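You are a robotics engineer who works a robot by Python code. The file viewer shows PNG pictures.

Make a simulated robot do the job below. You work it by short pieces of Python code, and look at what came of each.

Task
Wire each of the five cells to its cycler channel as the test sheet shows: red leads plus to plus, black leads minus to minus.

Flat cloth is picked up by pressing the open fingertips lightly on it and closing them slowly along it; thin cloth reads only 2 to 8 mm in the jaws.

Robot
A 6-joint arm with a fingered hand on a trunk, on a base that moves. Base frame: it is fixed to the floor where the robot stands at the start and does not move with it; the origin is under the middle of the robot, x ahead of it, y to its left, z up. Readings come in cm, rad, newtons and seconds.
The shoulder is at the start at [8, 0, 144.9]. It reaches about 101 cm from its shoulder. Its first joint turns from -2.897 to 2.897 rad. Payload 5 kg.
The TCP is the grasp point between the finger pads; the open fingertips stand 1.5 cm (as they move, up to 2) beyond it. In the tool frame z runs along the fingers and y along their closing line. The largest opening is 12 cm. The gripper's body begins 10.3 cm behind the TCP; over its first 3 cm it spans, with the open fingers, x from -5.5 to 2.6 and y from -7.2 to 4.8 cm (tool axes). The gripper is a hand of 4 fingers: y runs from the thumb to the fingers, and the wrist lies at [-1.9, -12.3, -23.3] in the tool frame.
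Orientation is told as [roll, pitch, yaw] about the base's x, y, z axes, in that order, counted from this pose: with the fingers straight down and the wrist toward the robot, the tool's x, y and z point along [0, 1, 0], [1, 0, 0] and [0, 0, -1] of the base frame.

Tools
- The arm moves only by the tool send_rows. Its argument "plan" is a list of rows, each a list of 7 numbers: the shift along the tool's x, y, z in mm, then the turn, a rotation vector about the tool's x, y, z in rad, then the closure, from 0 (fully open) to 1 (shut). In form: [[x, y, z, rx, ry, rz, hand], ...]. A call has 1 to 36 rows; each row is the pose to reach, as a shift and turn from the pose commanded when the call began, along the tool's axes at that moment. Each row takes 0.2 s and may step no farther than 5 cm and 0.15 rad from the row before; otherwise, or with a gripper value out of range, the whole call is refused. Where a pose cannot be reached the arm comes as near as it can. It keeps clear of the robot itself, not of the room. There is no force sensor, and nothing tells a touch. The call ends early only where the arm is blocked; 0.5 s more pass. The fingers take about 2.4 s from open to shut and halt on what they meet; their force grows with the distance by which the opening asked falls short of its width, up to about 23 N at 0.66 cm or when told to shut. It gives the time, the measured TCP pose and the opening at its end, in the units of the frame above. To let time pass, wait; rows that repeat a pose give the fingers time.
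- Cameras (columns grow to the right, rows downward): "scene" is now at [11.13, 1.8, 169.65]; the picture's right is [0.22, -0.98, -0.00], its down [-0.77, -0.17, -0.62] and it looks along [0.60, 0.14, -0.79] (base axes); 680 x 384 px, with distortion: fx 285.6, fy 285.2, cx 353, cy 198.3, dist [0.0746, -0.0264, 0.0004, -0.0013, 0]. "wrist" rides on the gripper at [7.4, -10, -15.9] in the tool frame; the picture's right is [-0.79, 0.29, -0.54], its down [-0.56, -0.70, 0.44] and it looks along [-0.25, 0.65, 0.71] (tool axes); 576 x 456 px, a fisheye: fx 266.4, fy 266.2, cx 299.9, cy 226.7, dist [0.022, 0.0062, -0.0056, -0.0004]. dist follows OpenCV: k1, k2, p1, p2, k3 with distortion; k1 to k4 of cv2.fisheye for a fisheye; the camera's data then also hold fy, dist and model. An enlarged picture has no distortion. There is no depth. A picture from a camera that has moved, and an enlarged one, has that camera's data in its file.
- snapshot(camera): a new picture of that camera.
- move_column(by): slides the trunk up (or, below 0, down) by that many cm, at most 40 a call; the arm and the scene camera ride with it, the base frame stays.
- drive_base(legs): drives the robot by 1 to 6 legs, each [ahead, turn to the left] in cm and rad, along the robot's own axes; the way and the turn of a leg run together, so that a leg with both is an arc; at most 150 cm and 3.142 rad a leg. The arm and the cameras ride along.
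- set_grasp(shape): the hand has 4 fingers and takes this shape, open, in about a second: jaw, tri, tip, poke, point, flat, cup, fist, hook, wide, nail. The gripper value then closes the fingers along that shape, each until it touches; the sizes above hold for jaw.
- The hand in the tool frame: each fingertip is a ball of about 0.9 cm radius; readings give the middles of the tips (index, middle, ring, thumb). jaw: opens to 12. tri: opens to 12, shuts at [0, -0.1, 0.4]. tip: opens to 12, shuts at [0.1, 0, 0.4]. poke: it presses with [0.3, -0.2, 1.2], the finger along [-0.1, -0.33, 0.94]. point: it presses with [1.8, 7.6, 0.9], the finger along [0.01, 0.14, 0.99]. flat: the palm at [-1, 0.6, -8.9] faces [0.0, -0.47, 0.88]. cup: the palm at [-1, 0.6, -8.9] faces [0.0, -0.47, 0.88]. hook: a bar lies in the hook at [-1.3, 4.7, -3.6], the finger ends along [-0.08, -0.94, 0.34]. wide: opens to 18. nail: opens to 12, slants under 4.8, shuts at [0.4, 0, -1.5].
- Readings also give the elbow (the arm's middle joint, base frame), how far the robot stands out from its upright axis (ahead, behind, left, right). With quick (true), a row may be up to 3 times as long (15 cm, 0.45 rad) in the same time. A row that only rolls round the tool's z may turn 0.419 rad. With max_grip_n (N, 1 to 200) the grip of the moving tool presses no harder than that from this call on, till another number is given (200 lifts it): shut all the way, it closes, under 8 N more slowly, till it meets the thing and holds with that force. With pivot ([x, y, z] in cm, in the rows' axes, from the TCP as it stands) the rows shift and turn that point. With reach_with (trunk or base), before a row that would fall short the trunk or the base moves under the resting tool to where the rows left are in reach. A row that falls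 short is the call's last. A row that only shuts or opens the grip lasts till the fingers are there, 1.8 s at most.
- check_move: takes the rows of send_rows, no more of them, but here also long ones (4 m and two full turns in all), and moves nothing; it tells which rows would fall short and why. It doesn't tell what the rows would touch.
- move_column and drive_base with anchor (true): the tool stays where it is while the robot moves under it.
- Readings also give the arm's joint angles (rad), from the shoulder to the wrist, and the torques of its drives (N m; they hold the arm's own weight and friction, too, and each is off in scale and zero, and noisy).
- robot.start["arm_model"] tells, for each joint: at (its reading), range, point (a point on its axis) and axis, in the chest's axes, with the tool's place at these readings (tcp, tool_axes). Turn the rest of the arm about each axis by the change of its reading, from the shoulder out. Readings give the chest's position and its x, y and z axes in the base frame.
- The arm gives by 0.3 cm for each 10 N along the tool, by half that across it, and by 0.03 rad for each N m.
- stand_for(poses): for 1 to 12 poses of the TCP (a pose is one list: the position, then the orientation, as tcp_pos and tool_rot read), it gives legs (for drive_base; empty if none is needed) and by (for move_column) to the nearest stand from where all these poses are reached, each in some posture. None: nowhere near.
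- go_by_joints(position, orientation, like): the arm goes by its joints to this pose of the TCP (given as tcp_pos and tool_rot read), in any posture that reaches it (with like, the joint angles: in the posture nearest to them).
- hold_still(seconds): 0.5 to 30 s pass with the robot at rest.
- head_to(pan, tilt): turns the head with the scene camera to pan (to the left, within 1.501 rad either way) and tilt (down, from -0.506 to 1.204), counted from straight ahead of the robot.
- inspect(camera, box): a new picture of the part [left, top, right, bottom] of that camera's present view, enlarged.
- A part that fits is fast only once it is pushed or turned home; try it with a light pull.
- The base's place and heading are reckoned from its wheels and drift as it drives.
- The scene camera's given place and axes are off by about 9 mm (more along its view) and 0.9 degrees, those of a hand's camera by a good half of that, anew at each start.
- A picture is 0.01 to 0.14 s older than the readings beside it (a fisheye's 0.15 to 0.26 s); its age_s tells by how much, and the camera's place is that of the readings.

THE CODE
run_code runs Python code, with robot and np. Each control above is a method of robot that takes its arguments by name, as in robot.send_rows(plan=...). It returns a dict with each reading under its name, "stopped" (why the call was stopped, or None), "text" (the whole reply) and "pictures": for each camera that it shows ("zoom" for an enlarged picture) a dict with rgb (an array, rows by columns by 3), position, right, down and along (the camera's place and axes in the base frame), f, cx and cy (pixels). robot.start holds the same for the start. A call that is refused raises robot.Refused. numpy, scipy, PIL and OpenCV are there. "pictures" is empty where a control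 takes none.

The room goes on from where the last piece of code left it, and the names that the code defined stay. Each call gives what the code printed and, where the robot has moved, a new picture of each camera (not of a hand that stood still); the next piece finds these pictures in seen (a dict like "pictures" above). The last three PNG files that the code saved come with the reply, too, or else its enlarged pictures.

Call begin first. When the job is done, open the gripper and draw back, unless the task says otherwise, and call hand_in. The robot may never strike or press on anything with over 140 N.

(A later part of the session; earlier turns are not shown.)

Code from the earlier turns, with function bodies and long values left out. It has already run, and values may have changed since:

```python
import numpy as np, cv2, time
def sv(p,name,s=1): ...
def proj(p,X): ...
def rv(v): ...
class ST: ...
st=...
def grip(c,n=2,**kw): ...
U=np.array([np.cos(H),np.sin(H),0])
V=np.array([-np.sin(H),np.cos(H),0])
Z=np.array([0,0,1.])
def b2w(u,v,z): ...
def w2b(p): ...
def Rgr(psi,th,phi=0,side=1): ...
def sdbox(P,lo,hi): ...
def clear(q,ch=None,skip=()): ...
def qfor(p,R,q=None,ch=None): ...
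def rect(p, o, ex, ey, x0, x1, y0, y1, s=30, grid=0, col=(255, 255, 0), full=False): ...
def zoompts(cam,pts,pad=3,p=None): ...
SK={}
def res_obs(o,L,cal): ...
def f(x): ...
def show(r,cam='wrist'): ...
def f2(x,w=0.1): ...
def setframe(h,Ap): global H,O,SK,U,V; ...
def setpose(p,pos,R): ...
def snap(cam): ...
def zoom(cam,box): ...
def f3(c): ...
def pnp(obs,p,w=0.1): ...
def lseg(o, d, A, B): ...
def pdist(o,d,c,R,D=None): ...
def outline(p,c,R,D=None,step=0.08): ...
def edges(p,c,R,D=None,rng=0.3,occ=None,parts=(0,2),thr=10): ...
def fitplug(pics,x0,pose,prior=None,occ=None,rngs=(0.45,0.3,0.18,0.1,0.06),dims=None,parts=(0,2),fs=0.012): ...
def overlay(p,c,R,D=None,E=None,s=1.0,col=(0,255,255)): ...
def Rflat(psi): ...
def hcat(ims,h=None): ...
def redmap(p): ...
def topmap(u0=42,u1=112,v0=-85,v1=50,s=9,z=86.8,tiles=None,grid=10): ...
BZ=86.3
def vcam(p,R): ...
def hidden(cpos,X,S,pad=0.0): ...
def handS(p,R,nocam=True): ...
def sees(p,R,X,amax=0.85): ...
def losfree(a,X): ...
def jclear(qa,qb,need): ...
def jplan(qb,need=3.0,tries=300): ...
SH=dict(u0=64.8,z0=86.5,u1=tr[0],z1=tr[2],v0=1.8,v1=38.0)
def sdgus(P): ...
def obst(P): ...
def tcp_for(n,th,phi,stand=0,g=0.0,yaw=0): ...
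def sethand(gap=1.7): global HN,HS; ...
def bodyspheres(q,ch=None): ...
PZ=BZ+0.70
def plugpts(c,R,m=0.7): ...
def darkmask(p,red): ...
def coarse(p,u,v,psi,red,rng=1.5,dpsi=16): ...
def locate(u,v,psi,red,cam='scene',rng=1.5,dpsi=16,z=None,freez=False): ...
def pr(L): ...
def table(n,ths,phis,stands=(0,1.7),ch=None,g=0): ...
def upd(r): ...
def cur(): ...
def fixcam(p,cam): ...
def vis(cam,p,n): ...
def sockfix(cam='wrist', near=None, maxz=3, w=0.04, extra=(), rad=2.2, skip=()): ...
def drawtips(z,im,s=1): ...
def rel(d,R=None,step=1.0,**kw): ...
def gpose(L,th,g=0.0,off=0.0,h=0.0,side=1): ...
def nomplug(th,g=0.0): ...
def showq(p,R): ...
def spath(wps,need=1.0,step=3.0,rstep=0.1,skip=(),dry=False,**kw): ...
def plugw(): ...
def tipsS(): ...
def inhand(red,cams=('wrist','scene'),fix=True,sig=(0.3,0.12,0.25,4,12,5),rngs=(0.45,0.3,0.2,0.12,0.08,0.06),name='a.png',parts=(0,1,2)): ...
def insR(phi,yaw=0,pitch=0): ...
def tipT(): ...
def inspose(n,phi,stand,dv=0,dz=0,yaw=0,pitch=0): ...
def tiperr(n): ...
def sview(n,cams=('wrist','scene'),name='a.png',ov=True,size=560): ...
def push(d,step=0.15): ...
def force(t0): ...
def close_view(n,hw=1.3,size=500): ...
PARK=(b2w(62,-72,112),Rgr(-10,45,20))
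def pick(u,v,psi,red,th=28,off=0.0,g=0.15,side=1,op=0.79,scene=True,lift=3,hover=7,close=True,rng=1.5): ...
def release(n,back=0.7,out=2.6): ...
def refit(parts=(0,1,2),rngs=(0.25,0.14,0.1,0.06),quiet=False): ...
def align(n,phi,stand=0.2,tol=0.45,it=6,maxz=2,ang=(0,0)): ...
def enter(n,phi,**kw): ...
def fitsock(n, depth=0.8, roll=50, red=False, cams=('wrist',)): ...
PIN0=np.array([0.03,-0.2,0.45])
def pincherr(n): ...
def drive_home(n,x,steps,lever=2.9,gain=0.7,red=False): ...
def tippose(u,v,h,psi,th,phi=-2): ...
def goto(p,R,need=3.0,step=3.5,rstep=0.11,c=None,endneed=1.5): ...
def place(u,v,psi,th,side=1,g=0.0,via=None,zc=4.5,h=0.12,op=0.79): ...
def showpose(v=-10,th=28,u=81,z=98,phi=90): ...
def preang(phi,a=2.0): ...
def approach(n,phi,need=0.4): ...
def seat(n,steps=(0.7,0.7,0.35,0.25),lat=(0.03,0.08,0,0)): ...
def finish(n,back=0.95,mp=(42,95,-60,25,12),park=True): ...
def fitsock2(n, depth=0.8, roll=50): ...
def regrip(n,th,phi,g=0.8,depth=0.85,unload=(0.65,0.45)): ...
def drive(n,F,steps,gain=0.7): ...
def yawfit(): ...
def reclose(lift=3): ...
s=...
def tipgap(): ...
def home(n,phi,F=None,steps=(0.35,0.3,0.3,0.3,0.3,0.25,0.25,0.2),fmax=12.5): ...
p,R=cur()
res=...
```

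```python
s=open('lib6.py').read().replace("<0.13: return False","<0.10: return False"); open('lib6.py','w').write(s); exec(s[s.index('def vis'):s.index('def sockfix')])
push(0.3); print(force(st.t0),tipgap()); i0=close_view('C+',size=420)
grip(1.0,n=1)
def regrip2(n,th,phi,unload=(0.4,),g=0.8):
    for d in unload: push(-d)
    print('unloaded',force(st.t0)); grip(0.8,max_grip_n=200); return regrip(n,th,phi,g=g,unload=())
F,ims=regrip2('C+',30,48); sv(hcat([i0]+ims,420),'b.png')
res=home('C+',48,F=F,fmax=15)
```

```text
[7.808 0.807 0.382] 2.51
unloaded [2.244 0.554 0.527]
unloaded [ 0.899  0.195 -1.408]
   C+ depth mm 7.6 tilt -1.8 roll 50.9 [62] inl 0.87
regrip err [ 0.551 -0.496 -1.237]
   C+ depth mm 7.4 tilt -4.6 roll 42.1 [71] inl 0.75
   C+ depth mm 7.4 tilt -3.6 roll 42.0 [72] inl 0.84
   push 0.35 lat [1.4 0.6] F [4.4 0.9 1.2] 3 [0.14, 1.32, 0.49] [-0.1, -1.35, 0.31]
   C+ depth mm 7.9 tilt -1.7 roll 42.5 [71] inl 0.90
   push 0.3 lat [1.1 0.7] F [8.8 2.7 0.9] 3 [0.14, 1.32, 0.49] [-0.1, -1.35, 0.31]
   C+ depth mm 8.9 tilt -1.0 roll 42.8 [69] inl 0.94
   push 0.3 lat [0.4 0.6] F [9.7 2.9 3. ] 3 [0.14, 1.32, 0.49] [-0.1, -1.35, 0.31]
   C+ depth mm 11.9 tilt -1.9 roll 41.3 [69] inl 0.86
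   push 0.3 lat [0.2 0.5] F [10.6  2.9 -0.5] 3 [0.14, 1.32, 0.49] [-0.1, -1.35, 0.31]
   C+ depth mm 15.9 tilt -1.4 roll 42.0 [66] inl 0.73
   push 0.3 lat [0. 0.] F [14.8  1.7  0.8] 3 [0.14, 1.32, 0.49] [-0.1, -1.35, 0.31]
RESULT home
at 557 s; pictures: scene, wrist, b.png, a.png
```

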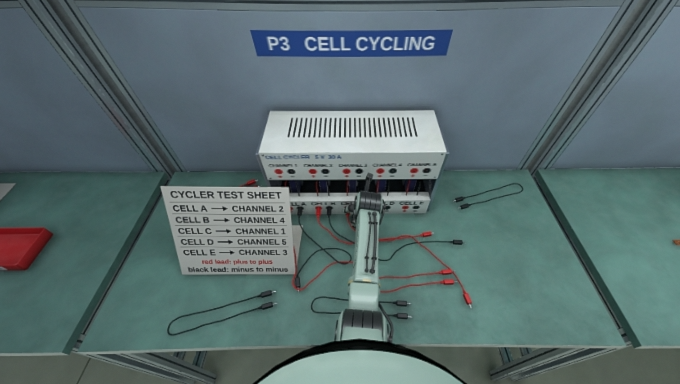

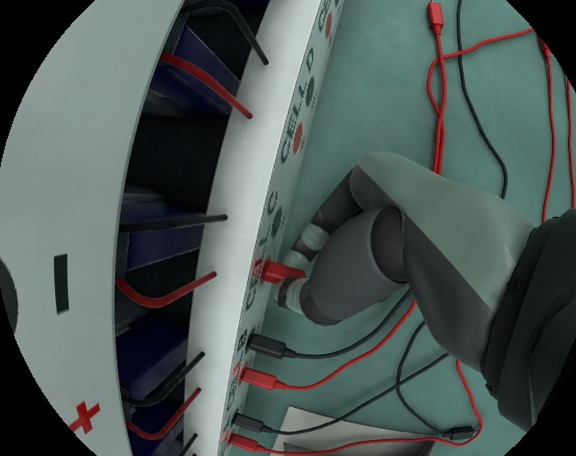

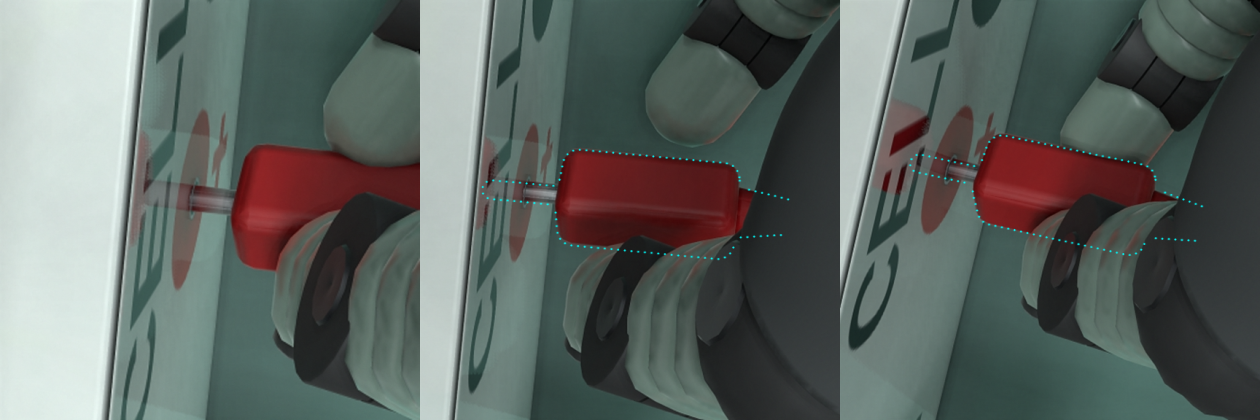

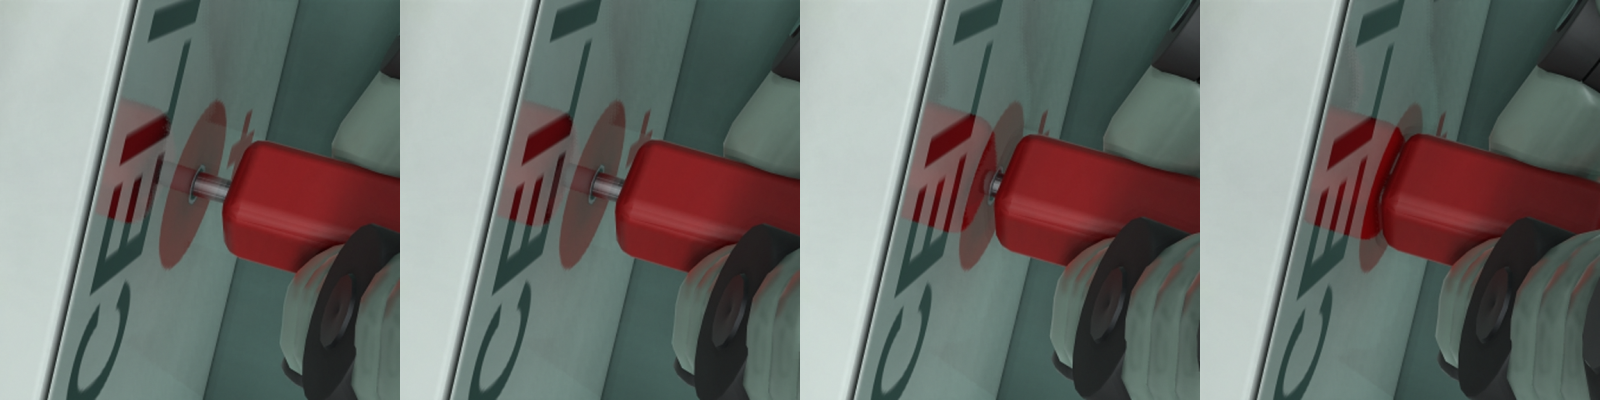

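```python
push(0.2); print(force(st.t0)); finish('C+',back=0.95,mp=(42,95,-75,25,11))
```

```text
[18.44   2.446  0.817]
unloaded [1.117 3.375 1.363]
pull [-5.392  2.152  3.111]
at 570 s; pictures: scene, wrist, a.png, b.png
```

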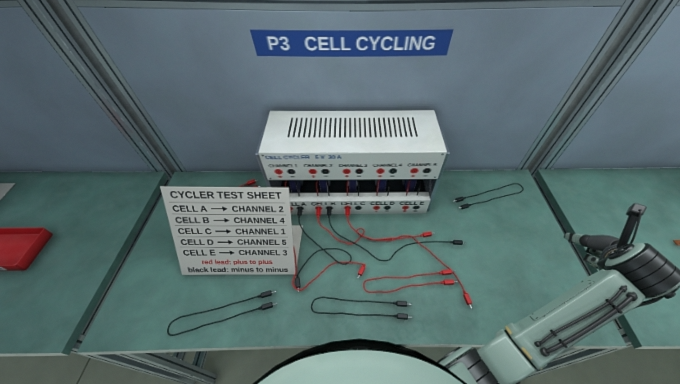

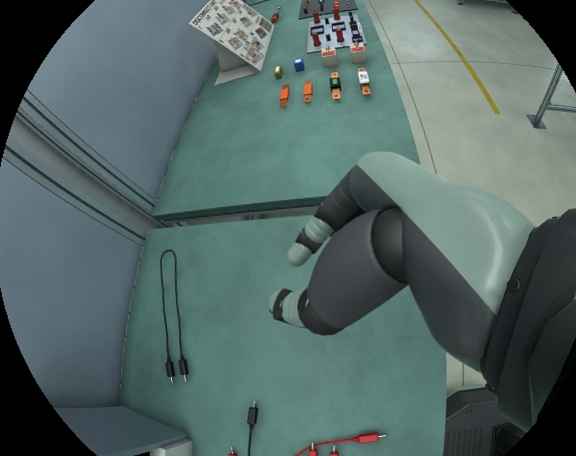

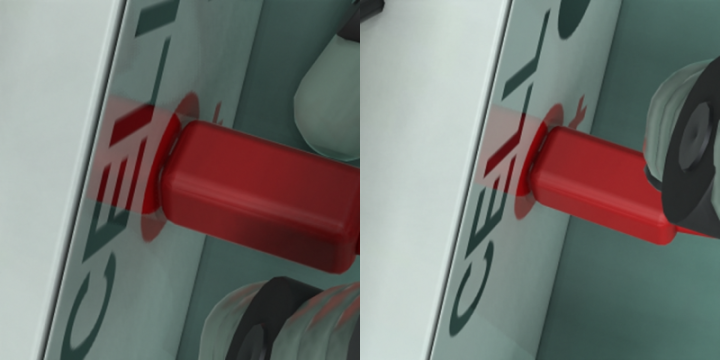

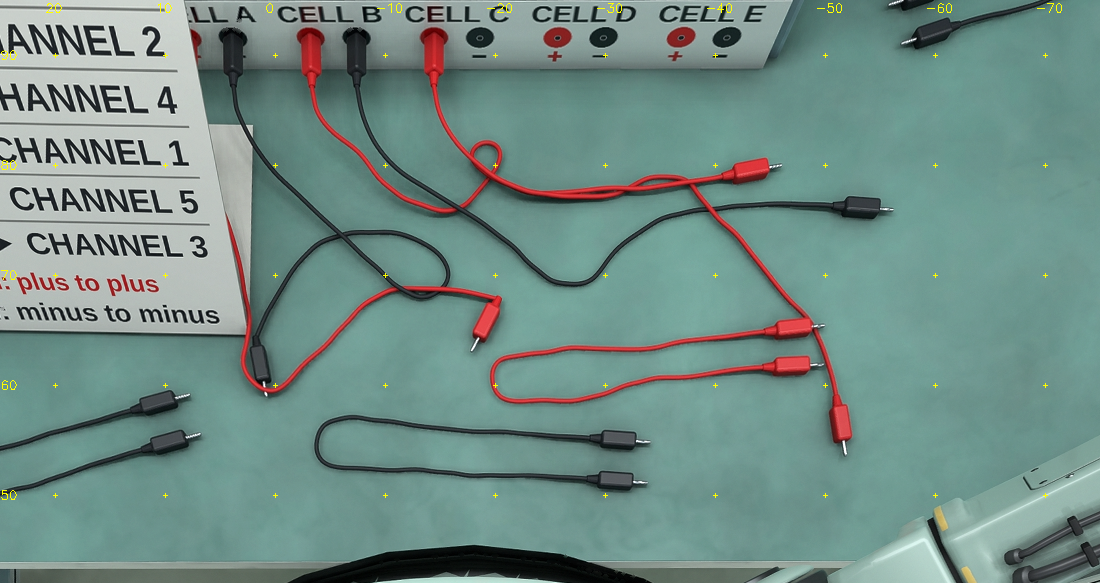

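```python
def sdsheet(P):
    a=np.array([SH['u0'],SH['z0']]);b=np.array([SH['u1'],SH['z1']]);L=np.linalg.norm(b-a);e=(b-a)/L;n=np.array([e[1],-e[0]])
    du=(P[:,1]-2)*0.0165; Pu=np.c_[P[:,0]-du,P[:,2]]
    return sdbox(np.c_[(Pu-a)@e,P[:,1],(Pu-a)@n],[0,SH['v0'],-0.05],[L,SH['v1'],0.33])
SH['v0']=1.95
def tab2(n,ths,phis,g,hoff,yaw,stands):
    pl0=st.pl; print(n,'g',g,'yaw',yaw,stands,phis)
    for th in ths:
        t=np.radians(th); a=np.array([np.cos(t),0,np.sin(t)]); h=np.array([np.sin(t),0,-np.cos(t)]); Rp=rv(-h*np.radians(yaw))@np.c_[a,np.cross(h,a),h]
        if Rp[1,0]*yaw<0: Rp=rv(h*np.radians(yaw))@np.c_[a,np.cross(h,a),h]
        st.pl=(PIN0+Rp[:,0]*g+h*hoff,Rp); s=''
        for phi in phis:
            best=(99,); mm=9
            for stand in stands:
                q,m=qfor(*inspose(n,phi,stand)); mm=min(mm,m)
                if m<0.03: best=(-9,'ik',''); break
                for k,v in clear(q,skip=('tips',)).items():
                    if v[0]<best[0]: best=(v[0],k[:3],v[1][:4])
            s+='%5.1f %-3s %-4s'%best+' %.2f|'%mm
        print(' %2d'%th,s)
    st.pl=pl0
sethand(1.2)
for yaw in (0,-7):
    for g in (0,0.5): tab2('1+',(3,8,13,18),(50,65,80,90),g,-0.5,yaw,(0.7,-1.0))
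tab2('1+',(3,8,13,18),(50,65,80,90),0.7,0,0,(-0.5,-1.65))
tab2('1-',(13,18,23,28),(50,65,80,90),0.5,-0.5,-5,(0.7,-1.0))
```

```text
1+ g 0 yaw 0 (0.7, -1.0) (50, 65, 80, 90)
  3   0.2 cyc palm 0.05| -0.3 cyc thum 0.16| -0.3 cyc thum 0.27| -0.5 cyc cam  0.35|
  8  -0.0 she ring 0.08|  0.1 she ring 0.19|  0.7 cyc thum 0.32|  0.2 cyc cam  0.39|
 13  -0.2 she ring 0.12| -0.3 she ring 0.23|  0.5 she ring 0.36|  0.6 cyc cam  0.44|
 18  -0.6 she ring 0.16| -0.6 she ring 0.27|  0.1 she ring 0.41|  0.5 she ring 0.50|
1+ g 0.5 yaw 0 (0.7, -1.0) (50, 65, 80, 90)
  3  -0.1 she ring 0.04|  0.2 she ring 0.15|  0.2 cyc thum 0.27| -0.4 cyc cam  0.34|
  8  -0.5 she ring 0.07| -0.3 she ring 0.18|  0.6 she ring 0.31|  0.3 cyc cam  0.39|
 13  -0.7 she ring 0.11| -0.7 she ring 0.22|  0.1 she ring 0.35|  0.5 she ring 0.44|
 18  -0.8 she ring 0.15| -1.0 she ring 0.27| -0.4 she ring 0.40|  0.1 she ring 0.49|
1+ g 0 yaw -7 (0.7, -1.0) (50, 65, 80, 90)
  3  -9.0 ik       0.01| -0.7 cyc thum 0.11| -0.7 cyc palm 0.22| -0.9 cyc cam  0.29|
  8  -0.1 she ring 0.04|  0.0 she ring 0.14|  0.3 cyc thum 0.26| -0.5 cyc cam  0.33|
 13  -0.4 she ring 0.06| -0.5 she ring 0.17|  0.2 she ring 0.29|  0.1 cyc cam  0.37|
 18  -0.7 she ring 0.09| -0.8 she ring 0.20| -0.2 she ring 0.33|  0.2 she ring 0.41|
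1+ g 0.5 yaw -7 (0.7, -1.0) (50, 65, 80, 90)
  3  -9.0 ik       0.00| -0.2 cyc thum 0.10| -0.2 cyc palm 0.21| -0.9 cyc cam  0.28|
  8  -9.0 ik       0.02| -0.5 she ring 0.13|  0.3 she ring 0.25| -0.1 cyc cam  0.32|
 13  -0.9 she ring 0.05| -0.9 she ring 0.16| -0.2 she ring 0.28|  0.1 cyc cam  0.36|
 18  -1.1 she ring 0.08| -1.0 she ring 0.19| -0.6 she ring 0.32| -0.2 she ring 0.41|
1+ g 0.7 yaw 0 (-0.5, -1.65) (50, 65, 80, 90)
  3   0.2 cyc thum 0.08| -0.2 cyc thum 0.18| -0.2 cyc thum 0.29| -0.5 cyc cam  0.36|
  8   0.6 she ring 0.10|  0.6 she ring 0.21|  0.8 cyc thum 0.33|  0.2 cyc cam  0.41|
 13   0.0 she ring 0.14| -0.1 she ring 0.25|  0.7 she ring 0.37|  0.6 cyc cam  0.46|
 18  -0.4 she ring 0.18| -0.7 she ring 0.29|  0.1 she ring 0.42|  0.6 she ring 0.51|
1- g 0.5 yaw -5 (0.7, -1.0) (50, 65, 80, 90)
 13   1.4 she ring 0.04|  1.9 cyc thum 0.14|  1.9 cyc thum 0.26|  0.3 cyc cam  0.33|
 18   1.0 she ring 0.08|  1.6 she ring 0.18|  2.0 she ring 0.30|  0.4 cyc cam  0.38|
 23   0.6 she ring 0.12|  1.1 she ring 0.22|  1.5 she ring 0.35|  1.2 cyc cam  0.43|
 28   0.3 she ring 0.16|  0.7 she ring 0.27|  1.0 she ring 0.39|  1.1 she ring 0.48|
at 570 s; pictures: none, as the robot has not moved
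```

```python
print(sockfix('scene',near=SK['2+']))
z=zoompts('scene',[b2w(89,v,zz) for v in(14,-14) for zz in(104,121)]); sv(rect(z,b2w(89,0,0),-V,-Z,-14,14,-121,-104,30,1),'b.png')
pick(56.5,-51.3,-175,True,th=10,side=-1,g=0,h=-0.05)
```

```text
{'n': ['2+', '2-', 'C-', '1-', '1+'], 'd': array([ 1.884,  0.557, -1.377]), 'rms': 0.0332714158356477, 'rot': array([-0.035,  0.039,  0.059])}
plug u 56.47 v -51.21 psi -171.0 dz -0.00 sc 1.00 [123] inl 0.94
margin 0.63 {'bench': (2.8, 'index'), 'cycler': (22.6, 'cam'), 'wall': (45.1, 'cam'), 'sheet': (37.6, 'wrist'), 'strut': (43.7, 'fore')}
plug u 56.57 v -51.09 psi -171.3 dz -0.00 sc 0.84 [85] inl 0.71
plug u 56.48 v -51.10 psi -171.1 dz -0.00 sc 0.93 [86] inl 0.56
press [-0.2 -0.6  0.1]
at bench, err mm [-0.167  0.178 -0.174]
gap 1.01 0.86 [0.27, 1.11, 0.56] [-0.12, -1.53, 0.32]
at 579 s; pictures: scene, wrist, b.png, a.png
```

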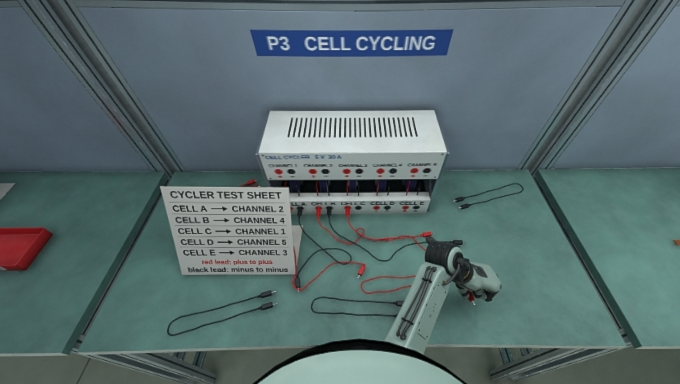

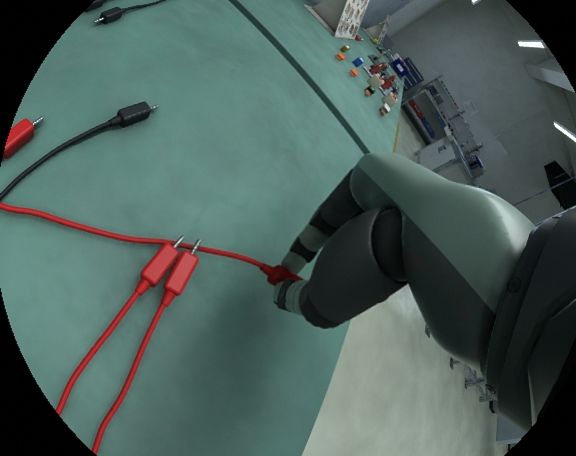

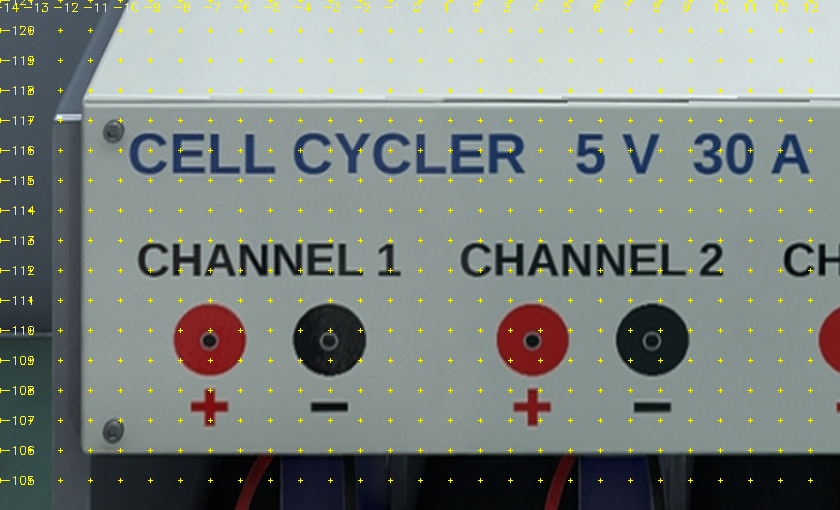

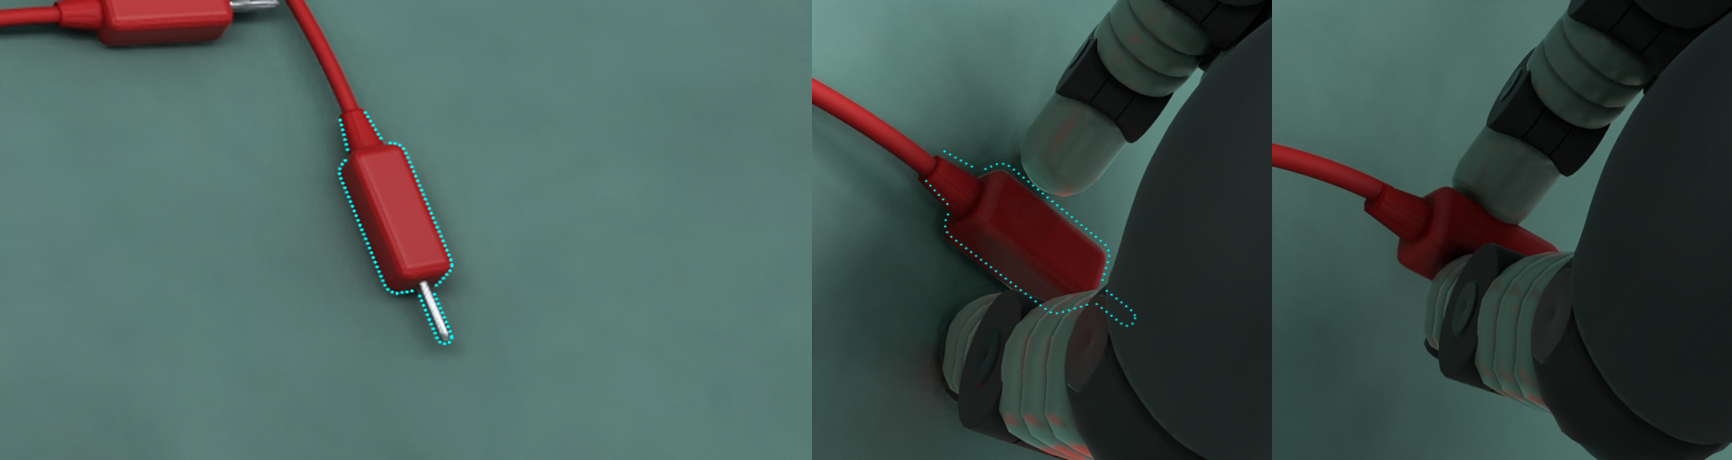

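```python
def obst(P):
    return {'bench':np.minimum(sdbox(P,[43,-300,BZ-4],[130,300,BZ]),sdbox(P,[64.5,1.8,85],[84.4,37.5,86.65])),'cycler':np.minimum(sdbox(P,[89,-44.5,80],[111,11.3,117.8]),sdbox(P,[90.2,-46.3,80],[111,12.8,117.5])),'wall':111.5-P[:,0],'sheet':sdsheet(P),'strut':sdgus(P)}
def mgp(u,v,psi,th,side=1): return round(float(qfor(*gpose(dict(u=u,v=v,psi=psi,R=Rflat(psi)),th,side=side))[1]),2)
for psi in(-45,-30,-15,0,15): print(psi,mgp(70,-44,psi,10,-1),mgp(70,-44,psi,17))
p,R=cur()
via=[(b2w(58,-54,91),R),(b2w(63,-54,94),Rgr(-130,10,2,-1)),(b2w(66,-48,95),Rgr(-80,10,2,-1))]
place(70,-44,-12,10,side=-1,via=via)
goto(*PARK,need=5); sv(topmap(42,95,-75,25,11),'b.png')
```

```text
-45 0.56 0.32
-30 0.44 0.47
-15 0.34 0.64
0 0.29 0.81
15 -9.0 0.96
at 598 s; pictures: scene, wrist, b.png
```

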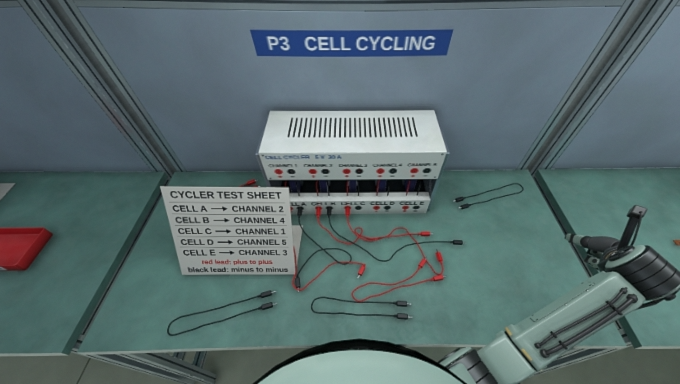

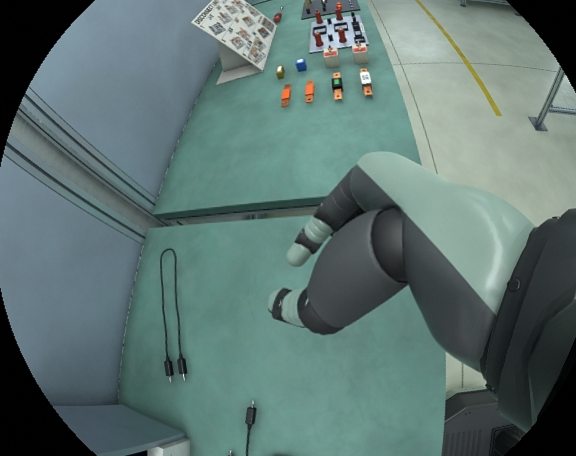

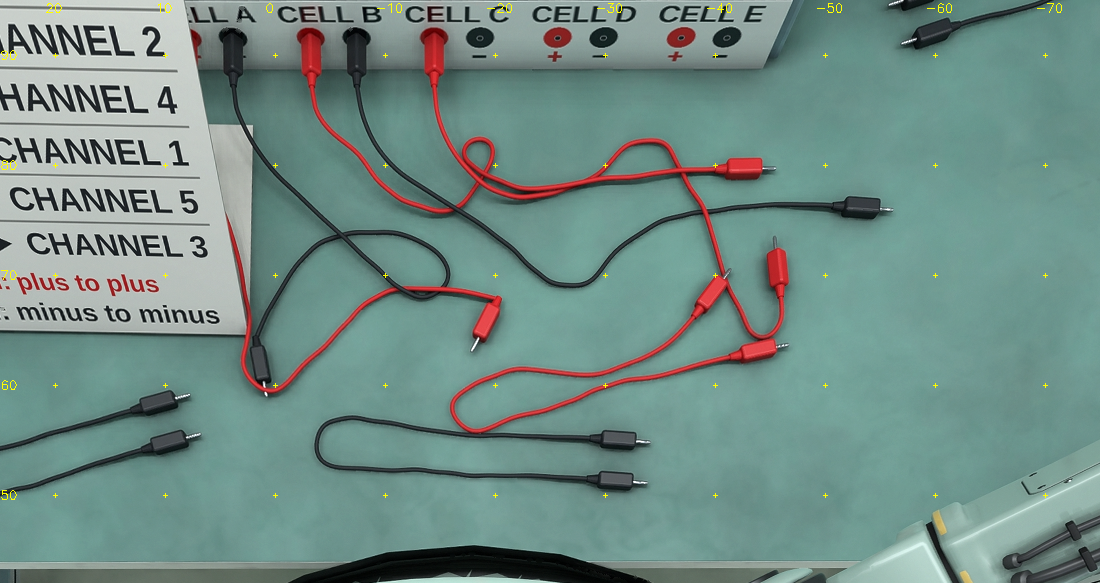

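```python
pick(70.4,-45.6,5,True,th=16,g=0.15,h=-0.15)
p,R=cur(); spath([(p+Z*6-V*3-U*2,R),(b2w(66,-48,103),R)],step=1.5)
sv(zoompts('scene',[b2w(u,v,z) for u in(56,88) for v in(-8,-55) for z in(87,95)]),'b.png',1.5); print(tipgap())
```

```text
plug u 70.54 v -45.58 psi 6.3 dz 0.00 sc 1.00 [113] inl 0.50
margin 0.89 {'bench': (2.9, 'index'), 'cycler': (16.2, 'cam'), 'wall': (38.7, 'cam'), 'sheet': (31.8, 'wrist'), 'strut': (38.4, 'wrist')}
plug u 70.34 v -45.53 psi 5.5 dz -0.00 sc 0.49 [56] inl 0.81
plug u 70.54 v -45.49 psi 5.4 dz -0.00 sc 0.73 [71] inl 0.67
press [ 0.5 -0.8 -3.8]
at bench, err mm [0.39  0.749 1.595]
gap 1.31 1.21 [0.21, 1.19, 0.4] [0.06, -1.72, 0.28]
yaw in pinch -5.3 score 68 c [-0.063 -0.31   0.801]
2.77
at 609 s; pictures: scene, wrist, a.png, b.png
```

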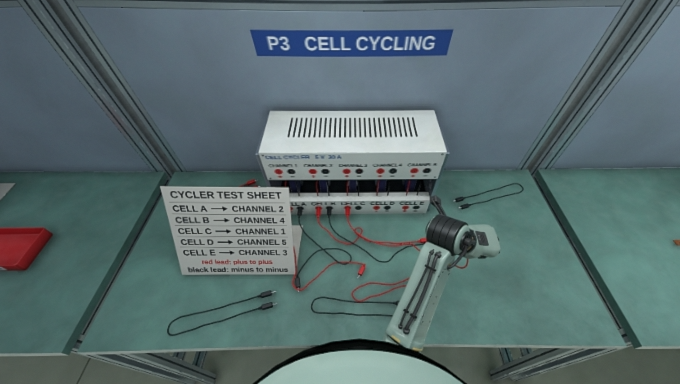

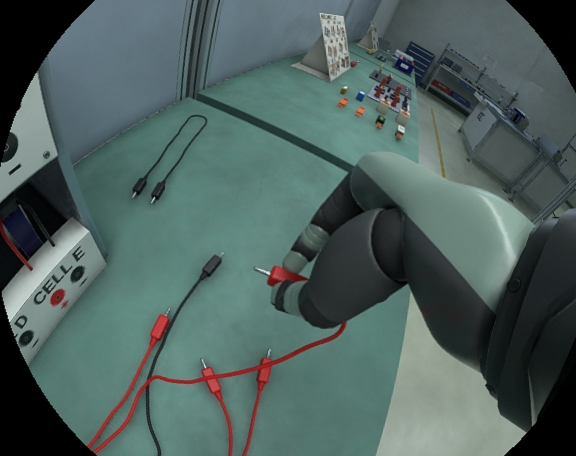

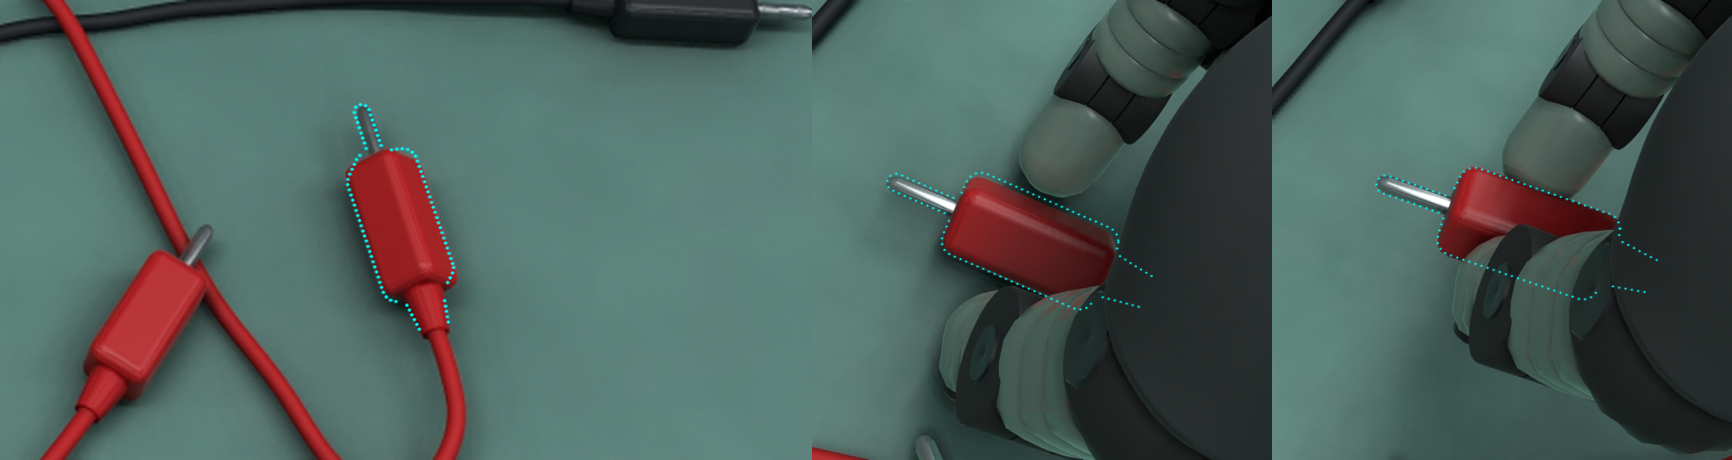

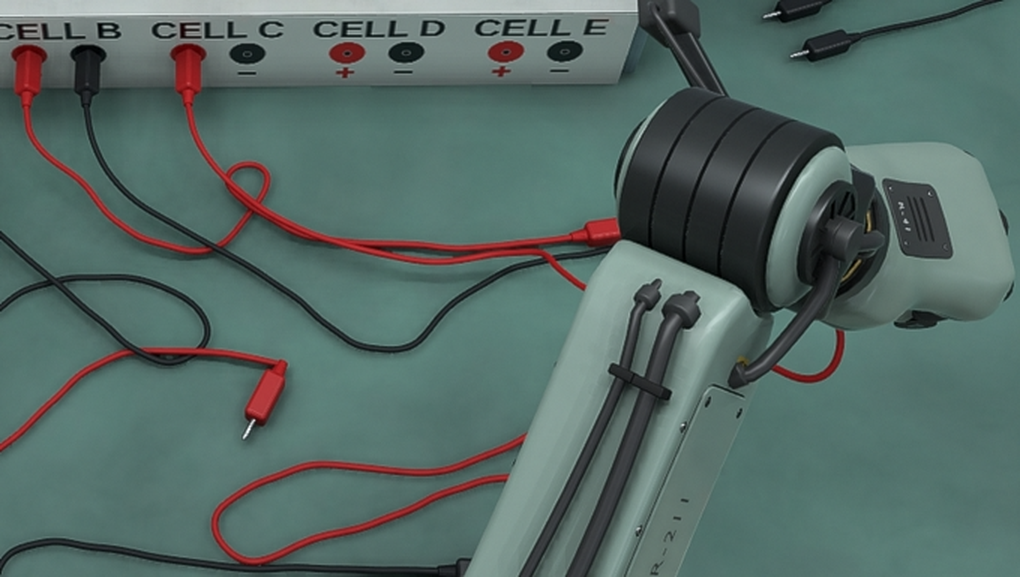

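```python
wps=[(b2w(70,-44,104),Rgr(0,25,50)),(b2w(74,-36,110),Rgr(0,30,85)),(b2w(79,-20,114),Rgr(0,22,90)),(b2w(82.5,-5,111),Rgr(0,16,90))]
spath(wps,dry=True); spath(wps,step=2.5)
inhand(True,sig=(0.3,0.15,0.3,5,12,8),name='b.png'); print(tipgap())
for phi in (80,84,88,92,96):
    print(phi,[ (lambda q:(round(q[1],2),{k:v for k,v in clear(q[0],skip=('tips',)).items() if k in('sheet','cycler')}))(qfor(*inspose('1+',phi,s_))) for s_ in (0.6,-1.0)])
```

```text
29 (np.float64(0.03130476880875155), np.float64(0.08012567940052495)) {'bench': (15.2, 'tips', 3), 'cycler': (4.4, 'cam', 28), 'wall': (25.2, 'cam', 28), 'sheet': (6.3, 'tips', 28), 'strut': (13.9, 'tips', 28)}
fix [(5, [-0.3, -0.2, -0.6], 0.01), (4, [2.1, 0.7, -1.4], 0.04)]
inhand c [-0.011 -0.28   0.748] th 15.5 yaw -1.5 roll 10.0 tip [ 2.869 -0.361  1.549] [81, 38] inl 0.75
2.8
80 [(np.float64(0.37), {'cycler': (3.1, 'index'), 'sheet': (0.2, 'ring')}), (np.float64(0.39), {'cycler': (1.5, 'index'), 'sheet': (1.3, 'ring')})]
84 [(np.float64(0.41), {'cycler': (2.9, 'cam'), 'sheet': (0.4, 'ring')}), (np.float64(0.43), {'cycler': (1.5, 'index'), 'sheet': (1.6, 'ring')})]
88 [(np.float64(0.44), {'cycler': (1.7, 'cam'), 'sheet': (0.6, 'ring')}), (np.float64(0.46), {'cycler': (1.5, 'index'), 'sheet': (1.8, 'ring')})]
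92 [(np.float64(0.47), {'cycler': (0.5, 'cam'), 'sheet': (0.8, 'ring')}), (np.float64(0.49), {'cycler': (0.2, 'cam'), 'sheet': (2.0, 'ring')})]
96 [(np.float64(0.5), {'cycler': (-0.4, 'cam'), 'sheet': (1.0, 'ring')}), (np.float64(0.52), {'cycler': (-1.2, 'cam'), 'sheet': (2.2, 'ring')})]
at 616 s; pictures: scene, wrist, b.png
```

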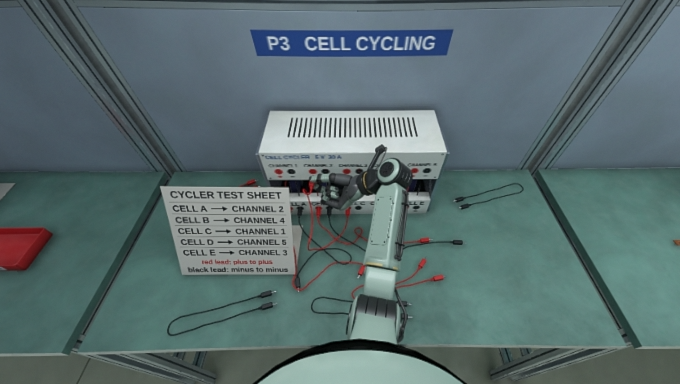

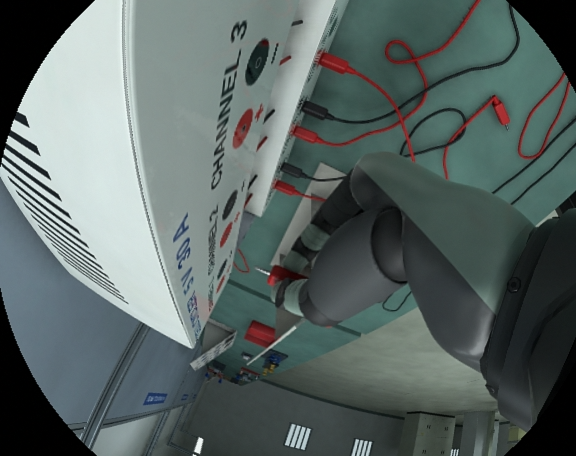

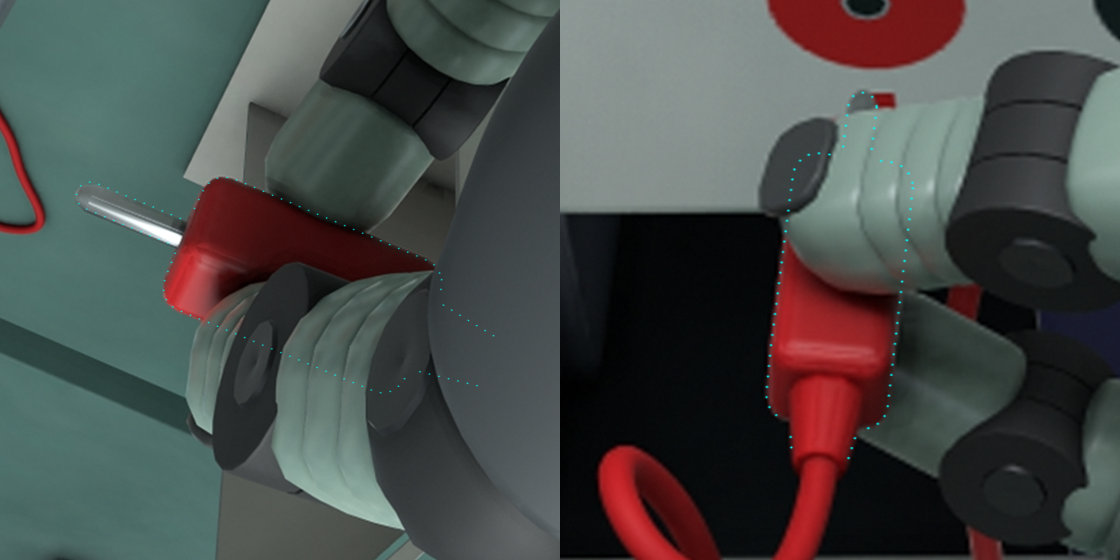

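```python
spath([(b2w(83.5,-4,114.5),Rgr(0,16,92))],step=2)
inhand(True,sig=(0.3,0.15,0.3,10,12,8),name='b.png'); print(tipgap())
```

```text
fix [(5, [-0.3, -0.5, -0.0], 0.03), (4, [2.4, 0.1, -1.3], 0.02)]
inhand c [-0.011 -0.266  0.762] th 15.8 yaw -1.6 roll 9.5 tip [ 2.866 -0.347  1.574] [85, 59] inl 0.77
2.8
at 617 s; pictures: scene, wrist, b.png
```

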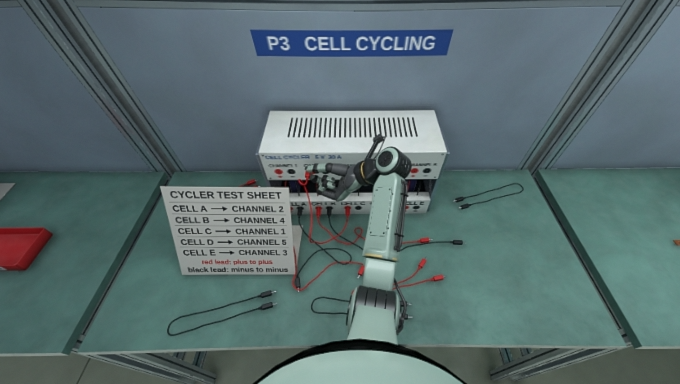

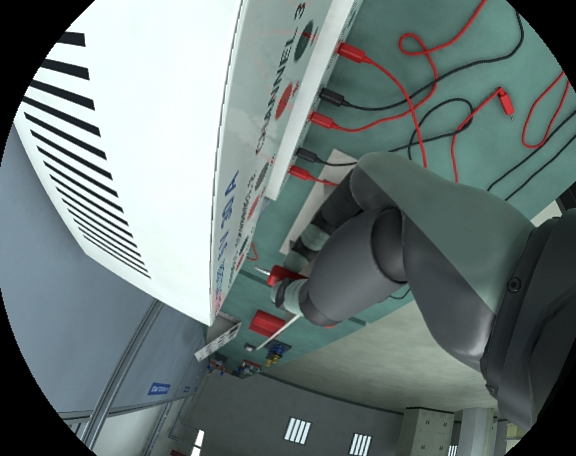

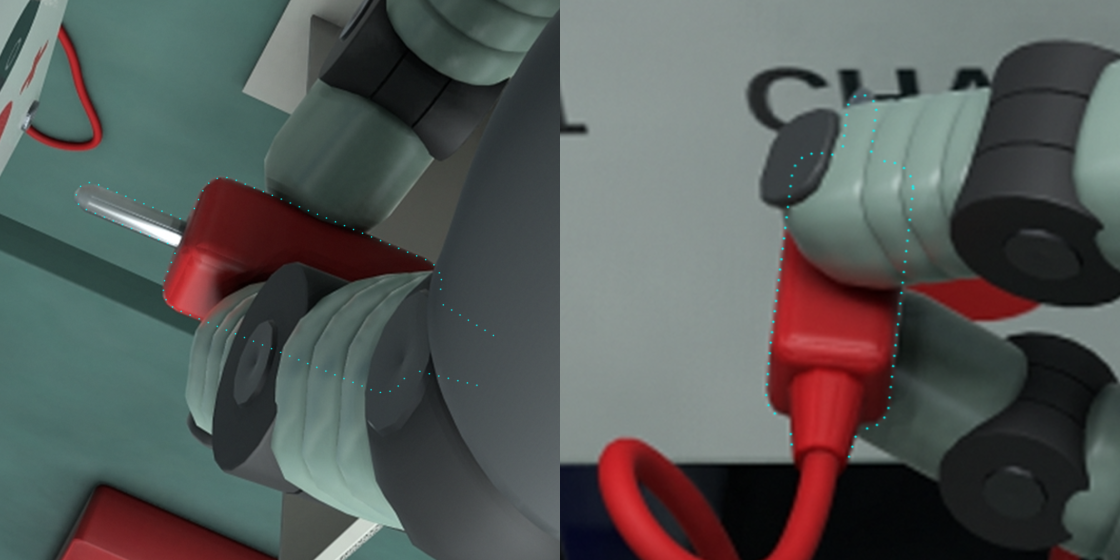

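```python
PHI=87
spath([inspose('2+',PHI,2.0,dv=1,dz=0.5),inspose('1-',PHI,1.6,dv=-1)],need=0.5,step=1.5); print(sockfix(maxz=3)); refit(); i0=st.ims[0]
print(tiperr('1-'),st.r['joint torques']); t0=np.array(st.r['joint torques'])
spath([inspose('1-',PHI,0.6,dv=0.5),inspose('1+',PHI,0.55)],need=0.3,step=0.7); print(force(t0))
print(sockfix(maxz=3),tiperr('1+'),w2b(snap('wrist')['position'])); print(sockfix('scene',near=SK['1+']))
sv(hcat([i0]+sview('1+',name=None)),'a.png')
sv(zoompts('scene',[b2w(u,v,z) for u in(76,89) for v in(14,-8) for z in(104,116)]),'b.png',1.3)
```

```text
{'n': ['2+', '2-', '3+'], 'd': array([-0.611, -1.21 ,  1.342]), 'rms': 0.005895841279116676, 'rot': array([-0.042, -0.061,  0.058])}
  refit x mm [-0.22  0.07 -0.89] tip shift [-0.34 -0.71  0.28] [85] inl 0.94
(array([-16.746, -11.138,   2.563]), array([0.904, 1.266])) [0.94, 18.86, -4.16, 10.02, 1.69, 0.34, 0.0]
[ 0.337 -1.236  0.071]
{'n': [], 'd': None, 'rms': 9} (array([-3.872,  1.786,  0.937]), array([-0.008,  0.032])) [ 87.958 -11.085 120.934]
{'n': ['4+', '4-', 'D+', 'D-', '5+', '5-'], 'd': array([ 1.852,  0.671, -1.28 ]), 'rms': 0.03188085606128612, 'rot': array([-0.038,  0.041,  0.026])}
at 622 s; pictures: scene, wrist, a.png, b.png
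```

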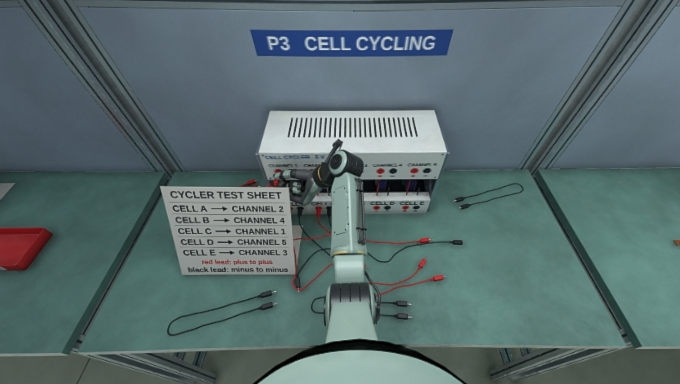

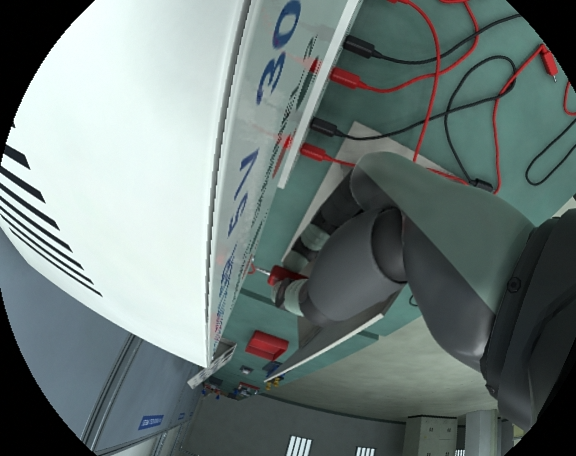

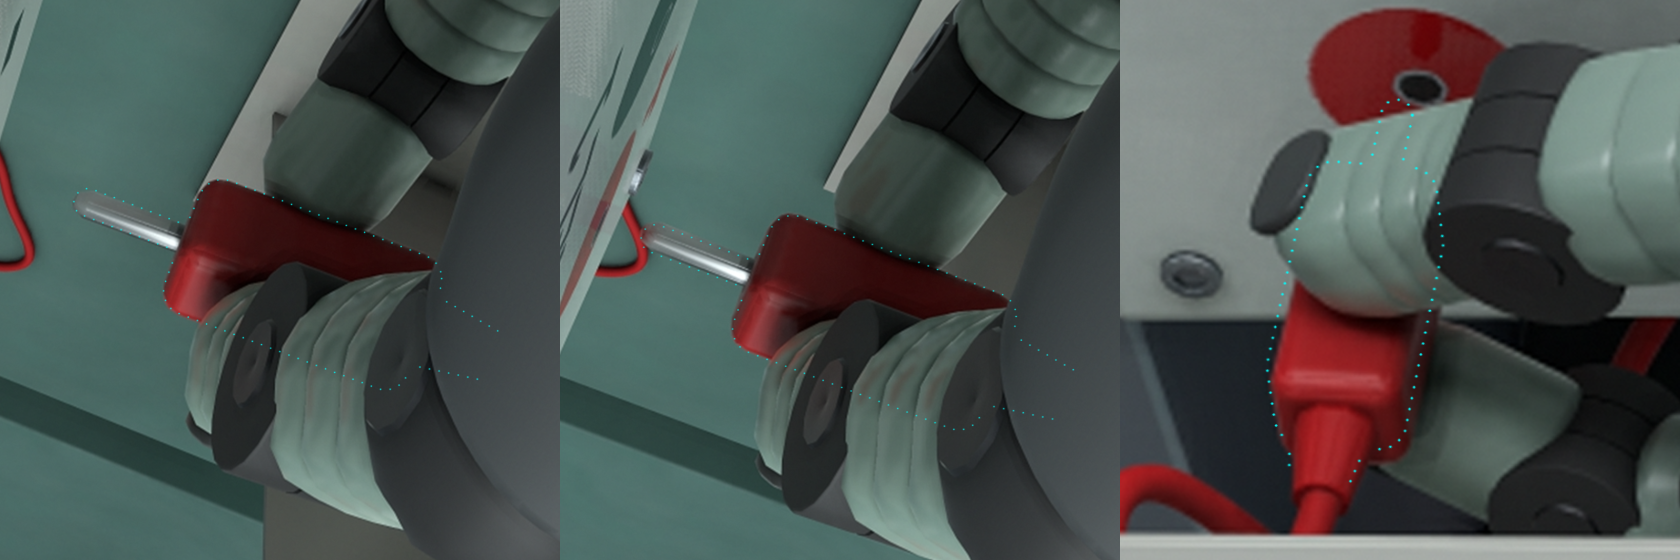

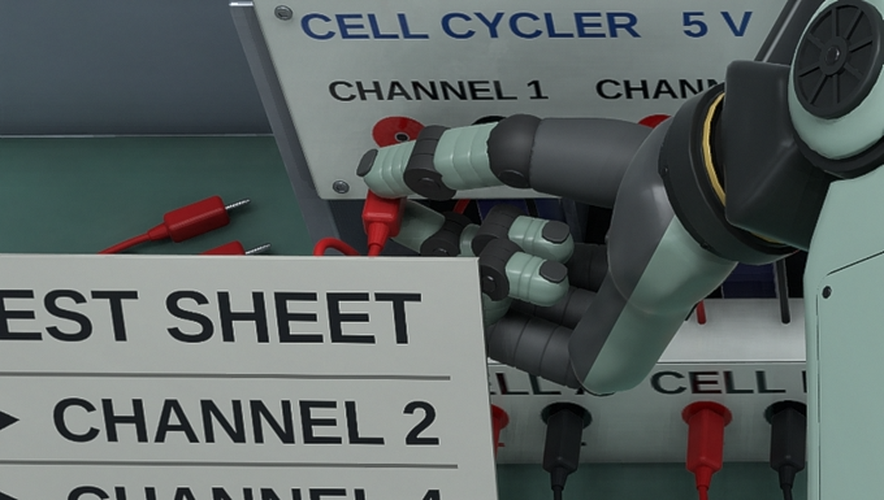

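```python
zs=zoompts('scene',[SK['1+']+V*a+Z*b for a in(-1.6,1.6) for b in(-1.6,1.6)],pad=0); im=rect(zs,SK['1+'],-V,-Z,-2,2,-2,2,140,0.5)
zw=zoompts('wrist',[SK['1+']+V*a+Z*b-U*c for a in(-1.4,1.4) for b in(-1.4,1.4) for c in(-0.3,1.8)],pad=1)
w=cv2.resize(zw['rgb'],None,fx=1.5,fy=1.5,interpolation=cv2.INTER_CUBIC)
for n in('1+','1-'):
    for a in np.linspace(0,6.28,30): cv2.circle(w,tuple(np.round((proj(zw,SK[n]+1.22*(V*np.cos(a)+Z*np.sin(a)))+0.5)*1.5-0.5).astype(int)),1,(0,255,255),-1)
sv(hcat([im,w]),'a.png')
```

```text
at 622 s; pictures: a.png
```

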